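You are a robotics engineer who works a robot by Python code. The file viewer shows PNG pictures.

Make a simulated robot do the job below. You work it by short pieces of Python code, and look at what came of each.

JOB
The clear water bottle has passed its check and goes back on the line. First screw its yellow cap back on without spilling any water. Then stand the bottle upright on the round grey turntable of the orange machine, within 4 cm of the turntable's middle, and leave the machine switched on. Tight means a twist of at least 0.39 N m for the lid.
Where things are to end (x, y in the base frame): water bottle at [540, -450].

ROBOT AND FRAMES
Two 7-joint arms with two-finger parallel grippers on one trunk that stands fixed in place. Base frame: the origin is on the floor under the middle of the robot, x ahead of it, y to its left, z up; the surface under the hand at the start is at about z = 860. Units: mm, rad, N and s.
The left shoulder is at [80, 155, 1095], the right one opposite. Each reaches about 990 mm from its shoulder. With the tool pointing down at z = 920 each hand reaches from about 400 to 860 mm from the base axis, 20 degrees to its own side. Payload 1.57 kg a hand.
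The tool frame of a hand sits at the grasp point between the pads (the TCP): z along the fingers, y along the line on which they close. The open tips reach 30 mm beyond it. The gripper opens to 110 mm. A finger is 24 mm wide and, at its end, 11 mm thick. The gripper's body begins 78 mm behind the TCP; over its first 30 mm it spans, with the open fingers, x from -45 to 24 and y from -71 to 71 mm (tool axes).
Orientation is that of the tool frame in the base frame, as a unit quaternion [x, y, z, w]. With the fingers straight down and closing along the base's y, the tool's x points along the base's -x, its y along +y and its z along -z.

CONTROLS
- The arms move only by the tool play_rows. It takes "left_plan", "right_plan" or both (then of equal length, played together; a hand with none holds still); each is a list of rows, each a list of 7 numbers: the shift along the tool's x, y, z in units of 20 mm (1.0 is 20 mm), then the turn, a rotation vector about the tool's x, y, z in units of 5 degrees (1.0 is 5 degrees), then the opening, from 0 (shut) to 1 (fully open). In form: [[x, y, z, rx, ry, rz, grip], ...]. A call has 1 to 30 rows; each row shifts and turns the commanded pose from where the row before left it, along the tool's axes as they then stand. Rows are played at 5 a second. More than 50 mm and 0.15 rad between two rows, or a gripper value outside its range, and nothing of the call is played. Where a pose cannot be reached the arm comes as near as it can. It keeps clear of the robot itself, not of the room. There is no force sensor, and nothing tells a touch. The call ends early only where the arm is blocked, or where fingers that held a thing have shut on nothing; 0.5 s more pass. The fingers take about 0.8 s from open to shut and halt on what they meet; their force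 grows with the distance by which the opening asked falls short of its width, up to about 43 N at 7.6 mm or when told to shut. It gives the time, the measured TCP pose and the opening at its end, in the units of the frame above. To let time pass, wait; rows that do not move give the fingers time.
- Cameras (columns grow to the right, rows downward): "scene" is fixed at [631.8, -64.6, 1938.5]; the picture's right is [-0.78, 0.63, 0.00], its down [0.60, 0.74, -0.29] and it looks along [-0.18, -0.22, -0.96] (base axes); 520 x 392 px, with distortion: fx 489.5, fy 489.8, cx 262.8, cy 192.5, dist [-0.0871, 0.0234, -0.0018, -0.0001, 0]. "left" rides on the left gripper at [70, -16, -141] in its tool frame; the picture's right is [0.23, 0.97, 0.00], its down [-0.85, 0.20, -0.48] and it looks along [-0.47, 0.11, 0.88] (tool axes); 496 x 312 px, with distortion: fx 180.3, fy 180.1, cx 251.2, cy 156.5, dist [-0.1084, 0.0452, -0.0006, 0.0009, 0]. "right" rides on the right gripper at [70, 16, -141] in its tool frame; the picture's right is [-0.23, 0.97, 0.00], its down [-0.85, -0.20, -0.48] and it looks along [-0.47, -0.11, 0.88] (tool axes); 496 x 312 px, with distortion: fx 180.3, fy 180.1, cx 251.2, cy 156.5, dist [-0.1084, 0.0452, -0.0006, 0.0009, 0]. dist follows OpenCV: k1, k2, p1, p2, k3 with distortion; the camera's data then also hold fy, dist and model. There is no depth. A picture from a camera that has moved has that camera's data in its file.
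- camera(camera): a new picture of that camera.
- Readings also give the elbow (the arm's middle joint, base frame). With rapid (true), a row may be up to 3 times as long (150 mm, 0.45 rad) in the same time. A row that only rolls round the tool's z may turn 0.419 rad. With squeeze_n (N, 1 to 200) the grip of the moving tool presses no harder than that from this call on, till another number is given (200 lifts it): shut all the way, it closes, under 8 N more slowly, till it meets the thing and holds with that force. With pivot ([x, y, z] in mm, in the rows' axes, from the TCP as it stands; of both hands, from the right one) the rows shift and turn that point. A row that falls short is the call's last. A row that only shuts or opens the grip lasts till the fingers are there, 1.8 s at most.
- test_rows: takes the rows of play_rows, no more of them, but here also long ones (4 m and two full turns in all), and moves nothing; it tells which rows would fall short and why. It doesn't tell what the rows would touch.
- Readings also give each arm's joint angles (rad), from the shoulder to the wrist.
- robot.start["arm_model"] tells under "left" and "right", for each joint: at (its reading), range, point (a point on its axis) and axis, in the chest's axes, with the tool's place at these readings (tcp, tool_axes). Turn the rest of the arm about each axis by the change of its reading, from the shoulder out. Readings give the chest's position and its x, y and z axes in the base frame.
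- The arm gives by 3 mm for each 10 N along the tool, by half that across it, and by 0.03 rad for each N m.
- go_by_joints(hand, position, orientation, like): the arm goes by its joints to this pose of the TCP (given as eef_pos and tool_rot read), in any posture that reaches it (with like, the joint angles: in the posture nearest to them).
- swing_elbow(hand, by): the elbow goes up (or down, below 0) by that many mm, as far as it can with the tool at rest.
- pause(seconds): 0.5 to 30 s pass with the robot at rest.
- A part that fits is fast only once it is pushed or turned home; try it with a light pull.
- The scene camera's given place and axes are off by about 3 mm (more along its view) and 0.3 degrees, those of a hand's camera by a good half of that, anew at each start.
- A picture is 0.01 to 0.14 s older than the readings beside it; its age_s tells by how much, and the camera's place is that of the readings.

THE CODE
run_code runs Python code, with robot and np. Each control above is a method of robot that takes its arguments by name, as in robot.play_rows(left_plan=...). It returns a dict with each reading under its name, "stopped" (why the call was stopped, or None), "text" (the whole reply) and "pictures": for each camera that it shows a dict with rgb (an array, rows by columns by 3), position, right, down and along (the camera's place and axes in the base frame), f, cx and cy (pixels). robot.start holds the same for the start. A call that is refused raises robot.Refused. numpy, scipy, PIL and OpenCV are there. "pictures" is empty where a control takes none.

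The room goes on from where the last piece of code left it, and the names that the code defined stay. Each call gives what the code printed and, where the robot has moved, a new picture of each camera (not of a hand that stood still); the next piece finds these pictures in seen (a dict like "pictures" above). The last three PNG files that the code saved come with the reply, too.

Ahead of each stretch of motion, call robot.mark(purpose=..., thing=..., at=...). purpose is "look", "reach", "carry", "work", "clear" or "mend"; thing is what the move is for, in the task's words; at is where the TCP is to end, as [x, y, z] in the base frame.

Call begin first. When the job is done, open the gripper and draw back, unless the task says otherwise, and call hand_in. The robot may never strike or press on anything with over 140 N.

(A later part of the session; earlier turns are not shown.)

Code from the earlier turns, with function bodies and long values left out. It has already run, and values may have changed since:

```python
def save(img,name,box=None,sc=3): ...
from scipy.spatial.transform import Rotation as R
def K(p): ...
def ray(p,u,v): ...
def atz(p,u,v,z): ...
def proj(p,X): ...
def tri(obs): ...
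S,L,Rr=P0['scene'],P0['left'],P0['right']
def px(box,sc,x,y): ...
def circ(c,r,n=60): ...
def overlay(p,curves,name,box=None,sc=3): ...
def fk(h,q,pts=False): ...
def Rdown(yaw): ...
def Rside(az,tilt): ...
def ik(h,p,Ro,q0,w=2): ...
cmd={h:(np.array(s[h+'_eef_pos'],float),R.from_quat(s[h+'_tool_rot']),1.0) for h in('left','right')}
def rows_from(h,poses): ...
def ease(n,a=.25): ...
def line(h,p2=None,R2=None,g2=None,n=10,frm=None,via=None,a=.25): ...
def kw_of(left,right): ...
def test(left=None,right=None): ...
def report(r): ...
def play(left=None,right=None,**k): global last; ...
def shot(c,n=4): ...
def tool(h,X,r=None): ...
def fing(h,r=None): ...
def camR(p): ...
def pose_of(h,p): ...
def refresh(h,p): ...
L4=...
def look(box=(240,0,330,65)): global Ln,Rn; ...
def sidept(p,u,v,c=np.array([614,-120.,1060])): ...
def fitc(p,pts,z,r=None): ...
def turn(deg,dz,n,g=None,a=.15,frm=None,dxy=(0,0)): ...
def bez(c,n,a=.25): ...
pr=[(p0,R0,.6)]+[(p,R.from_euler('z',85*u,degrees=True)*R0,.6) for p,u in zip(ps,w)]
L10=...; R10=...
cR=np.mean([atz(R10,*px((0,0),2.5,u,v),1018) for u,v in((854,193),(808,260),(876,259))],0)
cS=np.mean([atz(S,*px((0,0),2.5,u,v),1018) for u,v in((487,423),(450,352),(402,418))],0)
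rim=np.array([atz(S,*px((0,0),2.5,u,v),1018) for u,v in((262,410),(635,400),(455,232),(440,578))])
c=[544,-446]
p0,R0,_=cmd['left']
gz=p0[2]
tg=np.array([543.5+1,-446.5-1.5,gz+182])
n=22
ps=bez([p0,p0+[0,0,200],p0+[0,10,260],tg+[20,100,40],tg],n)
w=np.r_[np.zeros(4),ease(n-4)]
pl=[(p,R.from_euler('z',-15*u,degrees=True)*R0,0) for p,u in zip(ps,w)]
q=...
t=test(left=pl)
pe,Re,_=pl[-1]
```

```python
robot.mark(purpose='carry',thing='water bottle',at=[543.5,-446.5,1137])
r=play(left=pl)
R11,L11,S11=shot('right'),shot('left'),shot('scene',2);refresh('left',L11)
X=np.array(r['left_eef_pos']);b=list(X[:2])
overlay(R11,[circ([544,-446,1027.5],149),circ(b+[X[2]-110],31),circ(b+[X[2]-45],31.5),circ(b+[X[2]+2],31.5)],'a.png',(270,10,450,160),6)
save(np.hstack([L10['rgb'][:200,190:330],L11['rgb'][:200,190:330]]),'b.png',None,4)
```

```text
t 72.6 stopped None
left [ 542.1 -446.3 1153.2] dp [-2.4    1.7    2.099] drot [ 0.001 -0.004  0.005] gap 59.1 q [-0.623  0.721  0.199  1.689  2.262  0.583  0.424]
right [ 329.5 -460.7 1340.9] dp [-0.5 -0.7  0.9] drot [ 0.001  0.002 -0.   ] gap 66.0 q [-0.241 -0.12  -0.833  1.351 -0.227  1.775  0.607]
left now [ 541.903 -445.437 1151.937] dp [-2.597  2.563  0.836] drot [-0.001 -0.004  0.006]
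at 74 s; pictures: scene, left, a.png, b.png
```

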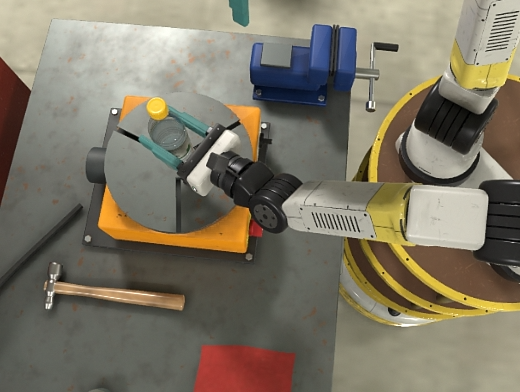

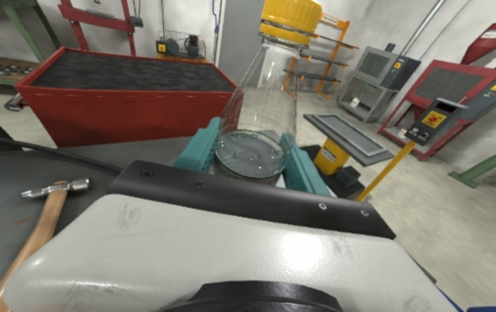

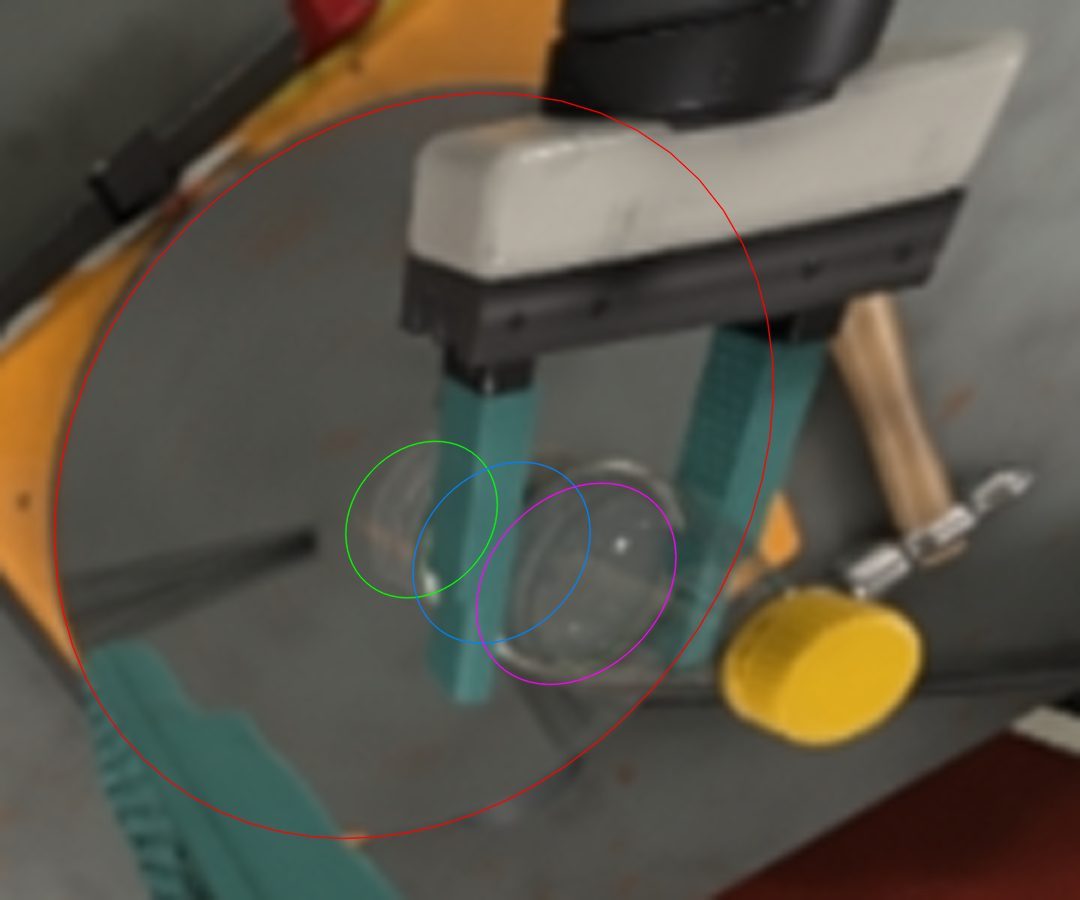

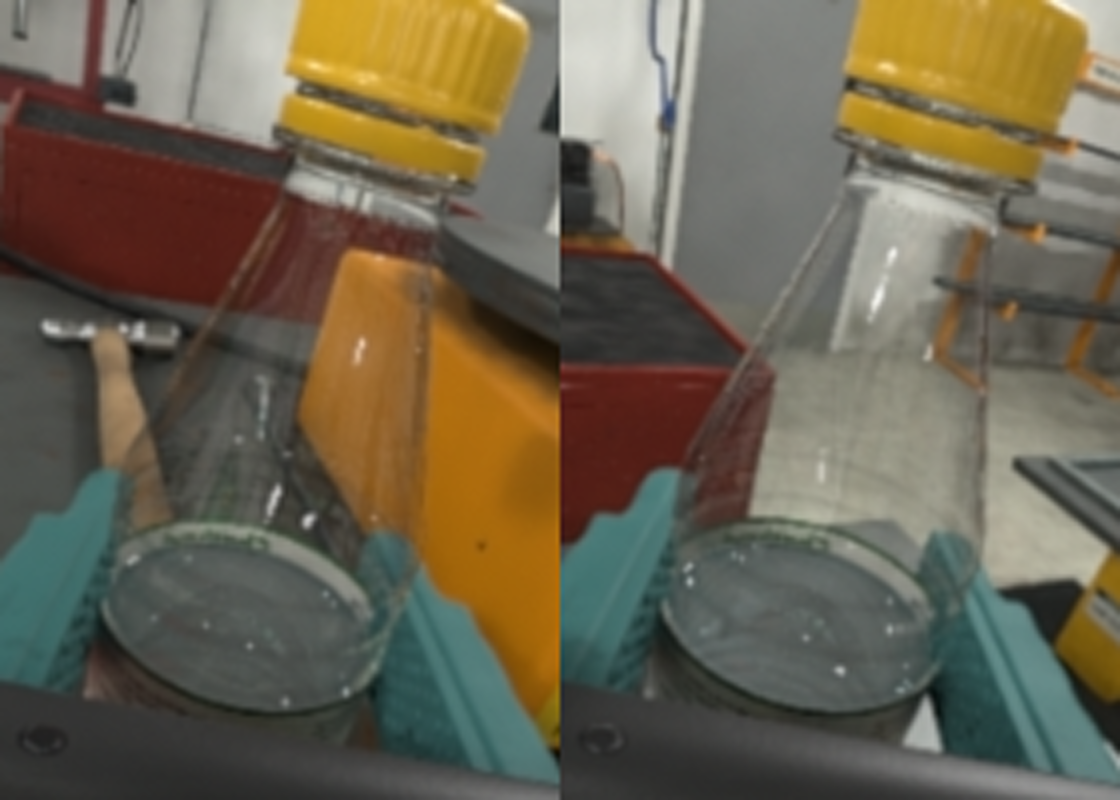

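```python
tg=cmd['left'][0]+[0.5,-1,-17]
robot.mark(purpose='carry',thing='water bottle',at=[543,-447,1137])
r=play(left=line('left',tg,None,0,6,a=.4))
R12,L12=shot('right',2),shot('left',2);refresh('left',L12)
save(np.hstack([L11['rgb'][:200,190:330],L12['rgb'][:200,190:330]]),'b.png',None,4)
```

```text
t 75.5 stopped None
left [ 542.7 -447.7 1136.6] dp [-2.3    1.3    2.499] drot [ 0.004 -0.002  0.002] gap 59.1 q [-0.628  0.749  0.188  1.695  2.29   0.609  0.389]
right [ 329.4 -460.6 1340.9] dp [-0.6 -0.6  0.9] drot [ 0.001  0.002 -0.   ] gap 66.0 q [-0.241 -0.122 -0.833  1.351 -0.227  1.775  0.607]
left now [ 543.241 -446.158 1135.175] dp [-1.759  2.842  1.074] drot [-0.001  0.001  0.005]
at 76 s; pictures: scene, left, b.png
```

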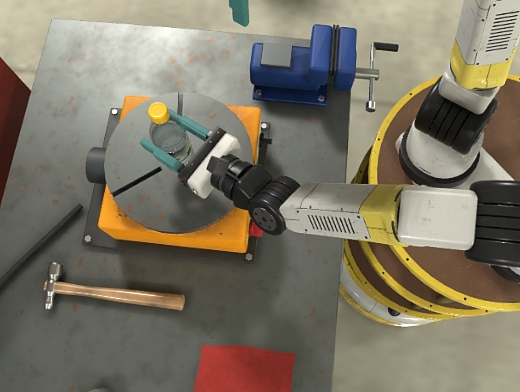

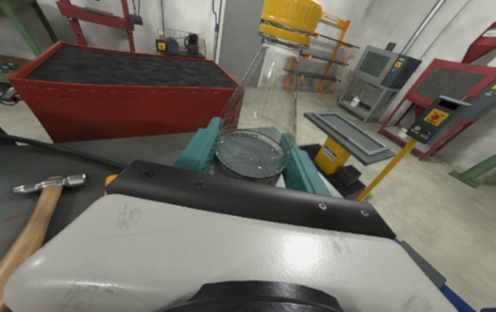

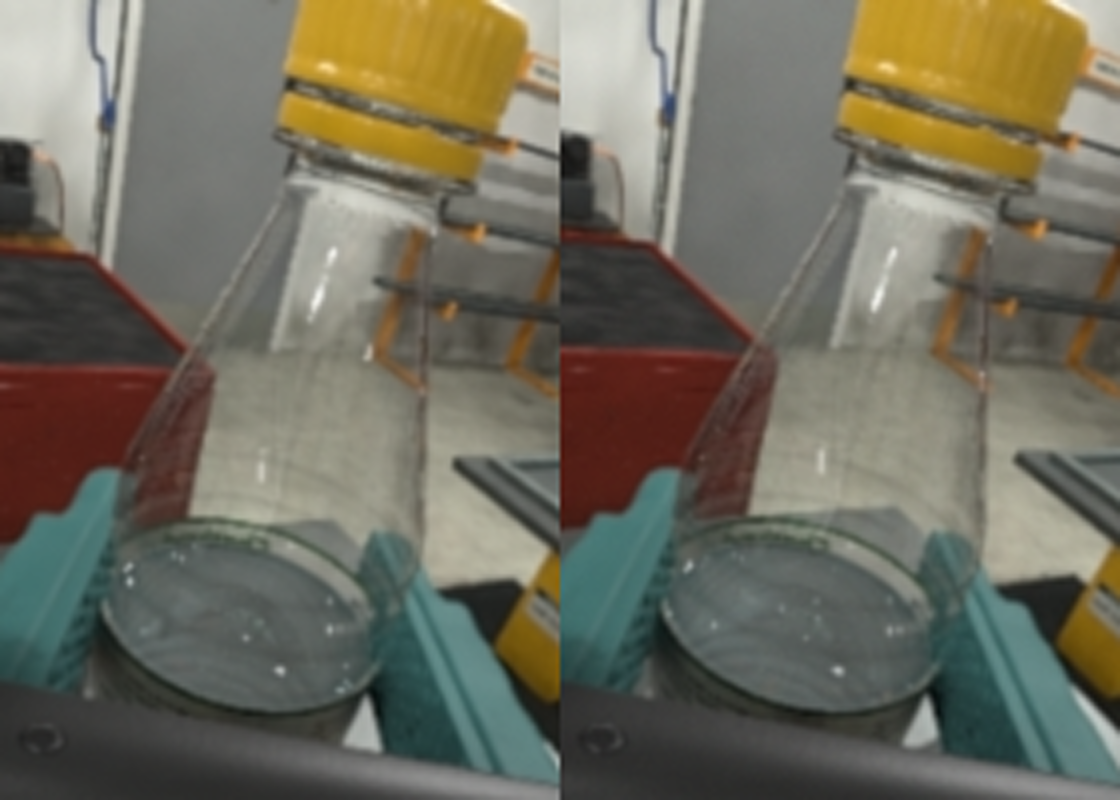

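```python
tg=cmd['left'][0]+[0,0,-1.5]
r=play(left=line('left',tg,None,0,2))
R13,L13=shot('right',2),shot('left',2);refresh('left',L13)
def capc(p):
    im=p['rgb'].astype(float);m=np.clip((im[...,1]-im[...,2]-50)/50,0,1);m[:104]=0;m[:,:376]=0;m[140:]=0;m[:,430:]=0
    yy,xx=np.mgrid[:m.shape[0],:m.shape[1]];return np.array([(m*xx).sum(),(m*yy).sum()])/m.sum()
print([capc(p) for p in (R11,R12,R13)])
```

```text
t 78.5 stopped None
left [ 542.8 -447.4 1136.5] dp [-2.2    1.6    3.899] drot [ 0.    -0.     0.005] gap 59.1 q [-0.627  0.749  0.188  1.695  2.288  0.611  0.391]
right [ 329.5 -460.7 1340.9] dp [-0.5 -0.7  0.9] drot [ 0.001  0.002 -0.   ] gap 66.0 q [-0.241 -0.12  -0.833  1.351 -0.227  1.775  0.606]
left now [ 543.473 -446.389 1135.12 ] dp [-1.527  2.611  2.518] drot [-0.003  0.002  0.005]
[array([407.002, 121.205]), array([397.954, 118.823]), array([398.271, 118.776])]
at 79 s; pictures: scene
```

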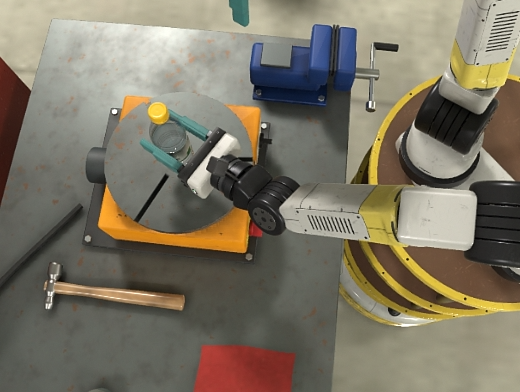

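```python
p0,R0,_=cmd['left']
tg=p0-R0.apply([0,0,240])+[0,0,40]
ps=bez([p0,p0-R0.apply([0,0,140]),tg],11,a=.35)
pl=[(p0,R0,1.)]+[(p,R0,1.) for p in ps]
t=test(left=pl)
if 'every row' in t['text']:
    robot.mark(purpose='clear',thing='water bottle',at=[float(x) for x in tg])
    r=play(left=pl)
    L14=shot('left',2);save(L14['rgb'],'a.png',None,2.5)
    R14=shot('right',1);save(R14['rgb'],'b.png',(240,0,450,160),5)
```

```text
left_plan max step 35.12463174512225 0.0
every row is in reach
t 85.5 stopped None
left [ 482.  -219.3 1215.5] dp [-1.827  1.4    1.223] drot [ 0.003  0.002 -0.002] gap 109.9 q [-0.346  0.206  0.124  2.218  1.927  0.827  0.653]
right [ 329.5 -460.4 1340.9] dp [-0.5 -0.4  0.9] drot [ 0.001  0.002 -0.   ] gap 66.0 q [-0.239 -0.117 -0.836  1.349 -0.223  1.775  0.602]
at 86 s; pictures: scene, left, a.png, b.png
```

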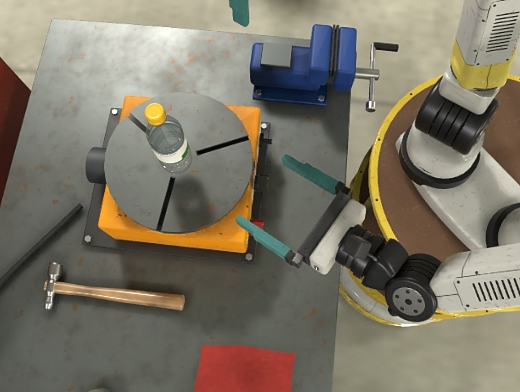

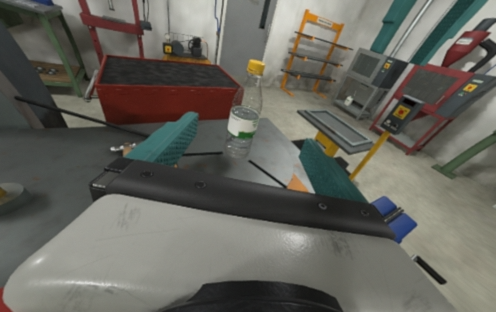

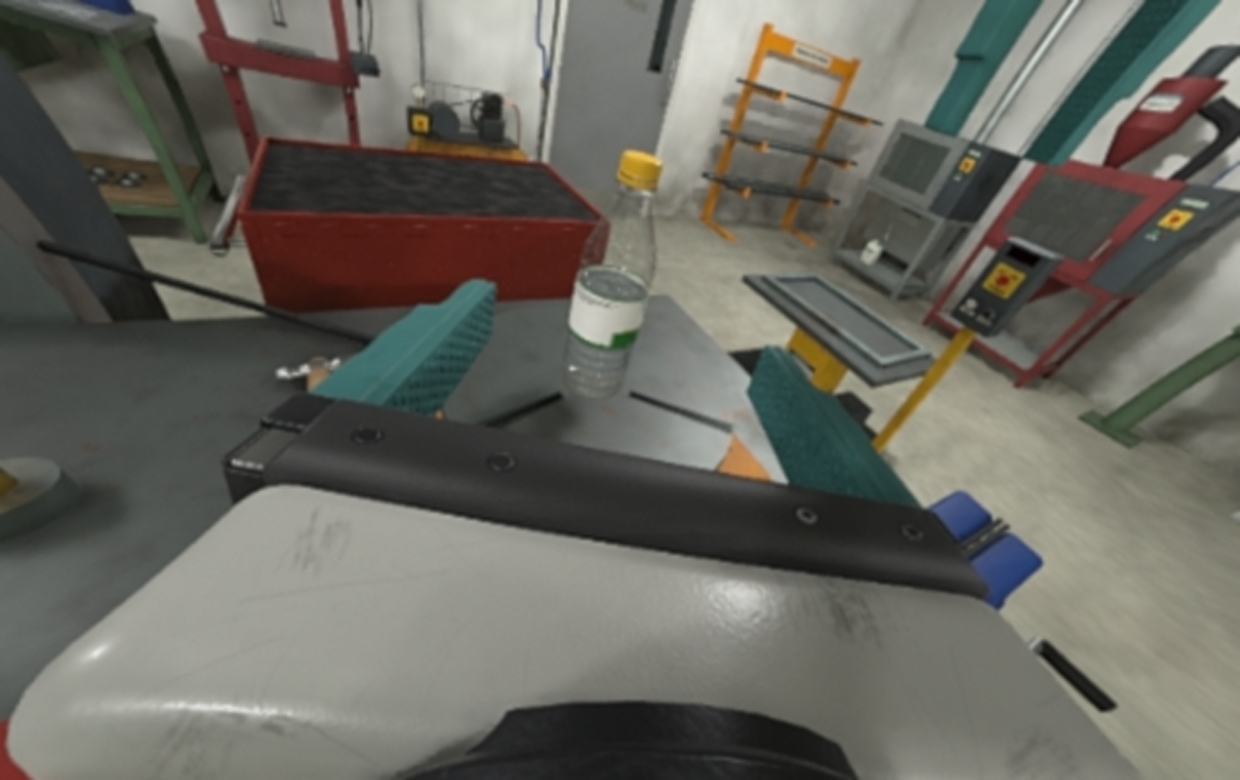

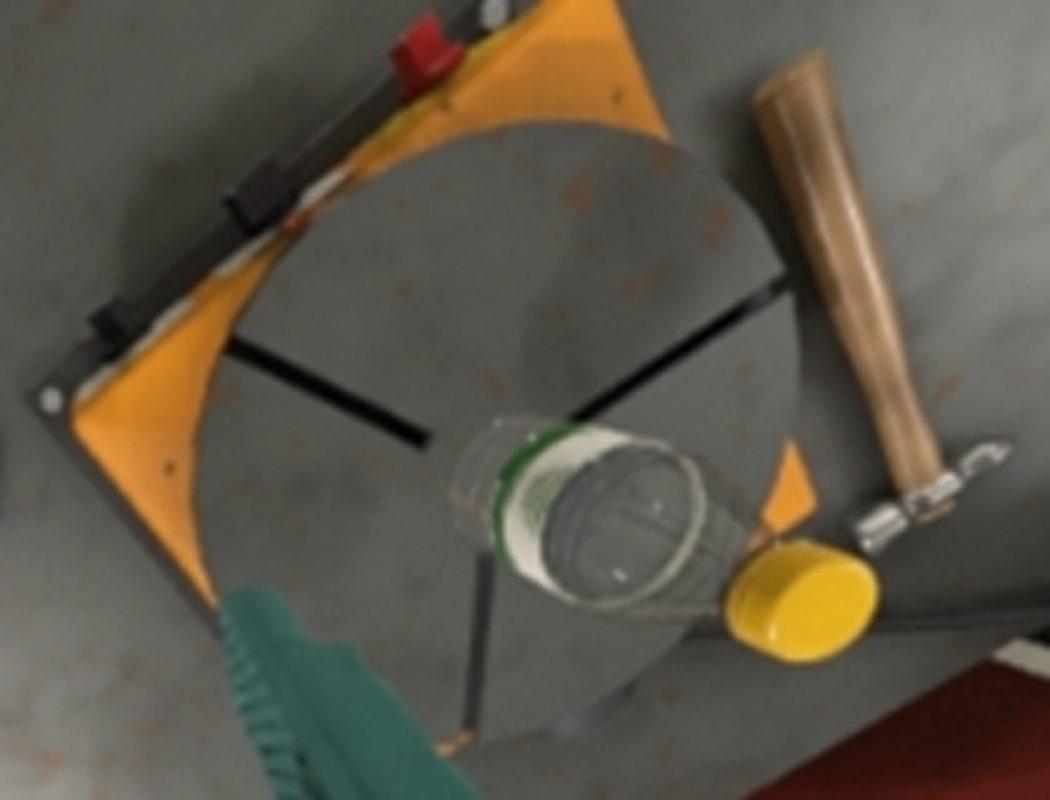

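```python
ims=[];pts=[]
for i in range(6):
    p=robot.camera(camera='scene')['pictures']['scene'];im=p['rgb'].astype(float)
    m=np.clip((im[...,1]-im[...,2]-60)/50,0,1);yy,xx=np.mgrid[:m.shape[0],:m.shape[1]];m[(xx-157)**2+(yy-114)**2>15**2]=0
    X=atz(p,(m*xx).sum()/m.sum(),(m*yy).sum()/m.sum(),1234);pts.append(X);print(X)
    ims.append(p['rgb'][80:260,85:280])
    if i<5: robot.pause(seconds=2)
pts=np.array(pts);print(np.linalg.norm(pts-pts.mean(0),axis=1))
save(np.vstack([np.hstack(ims[:3]),np.hstack(ims[3:])]),'a.png',None,2.2)
save(np.vstack([S['rgb'][240:,:360],p['rgb'][240:,:360]]),'b.png',None,3)
```

```text
[ 547.675 -441.372 1234.   ]
[ 544.602 -440.832 1234.   ]
[ 543.922 -437.934 1234.   ]
[ 546.412 -436.139 1234.   ]
[ 549.115 -437.647 1234.   ]
[ 548.816 -440.453 1234.   ]
[2.485 2.788 3.051 2.944 2.75  2.484]
at 100 s; pictures: scene, a.png, b.png
```

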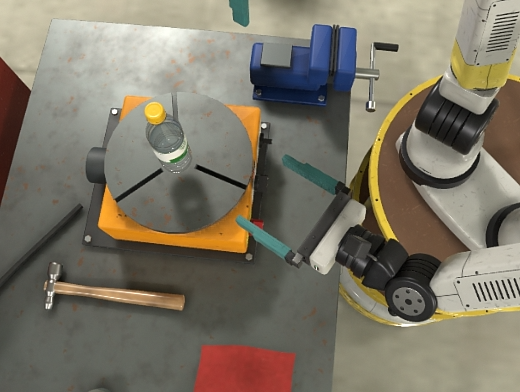

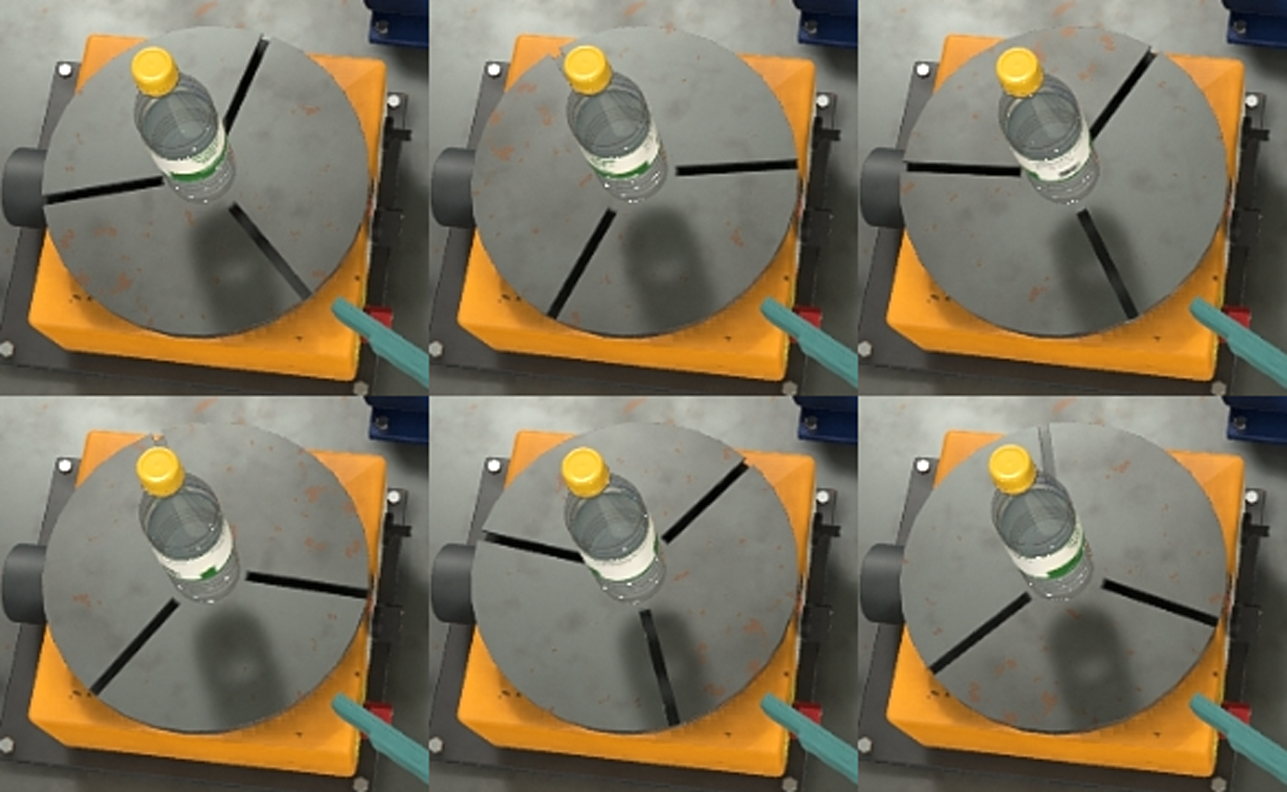

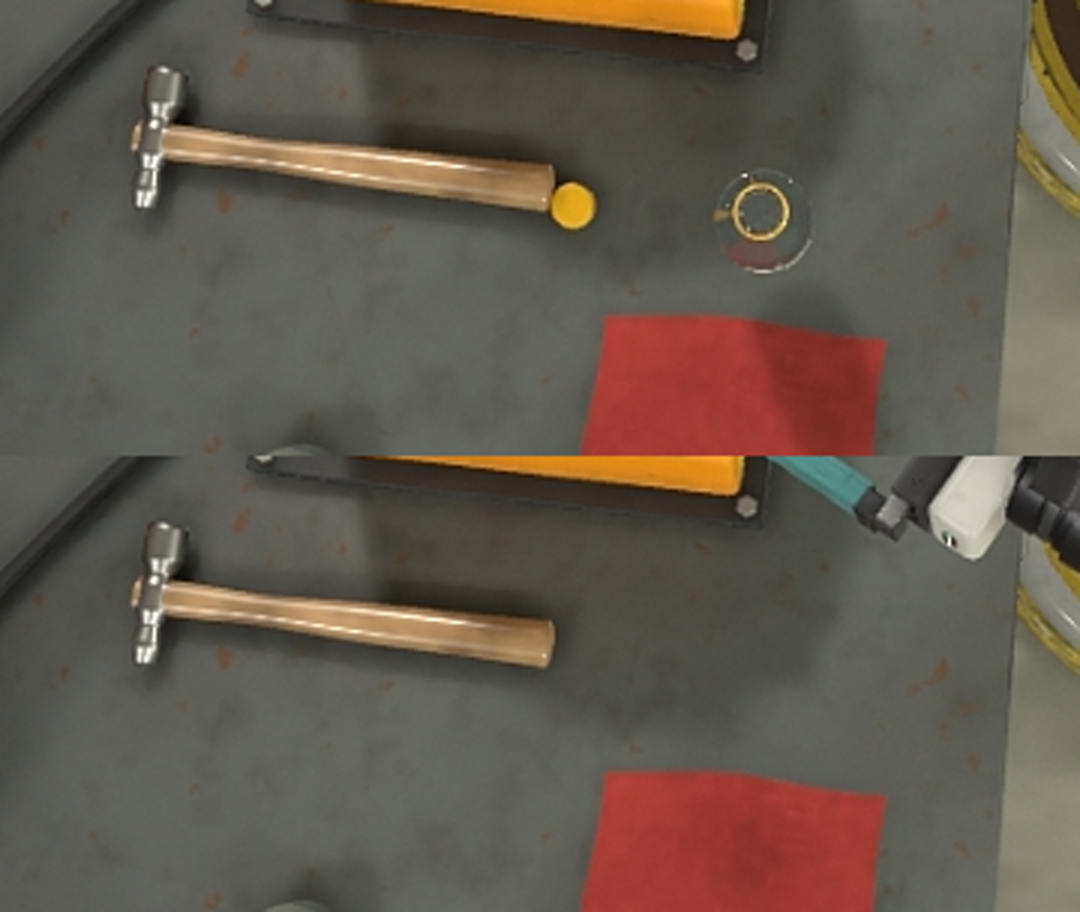

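Request:
hand_in()

```text
Handed in.
```

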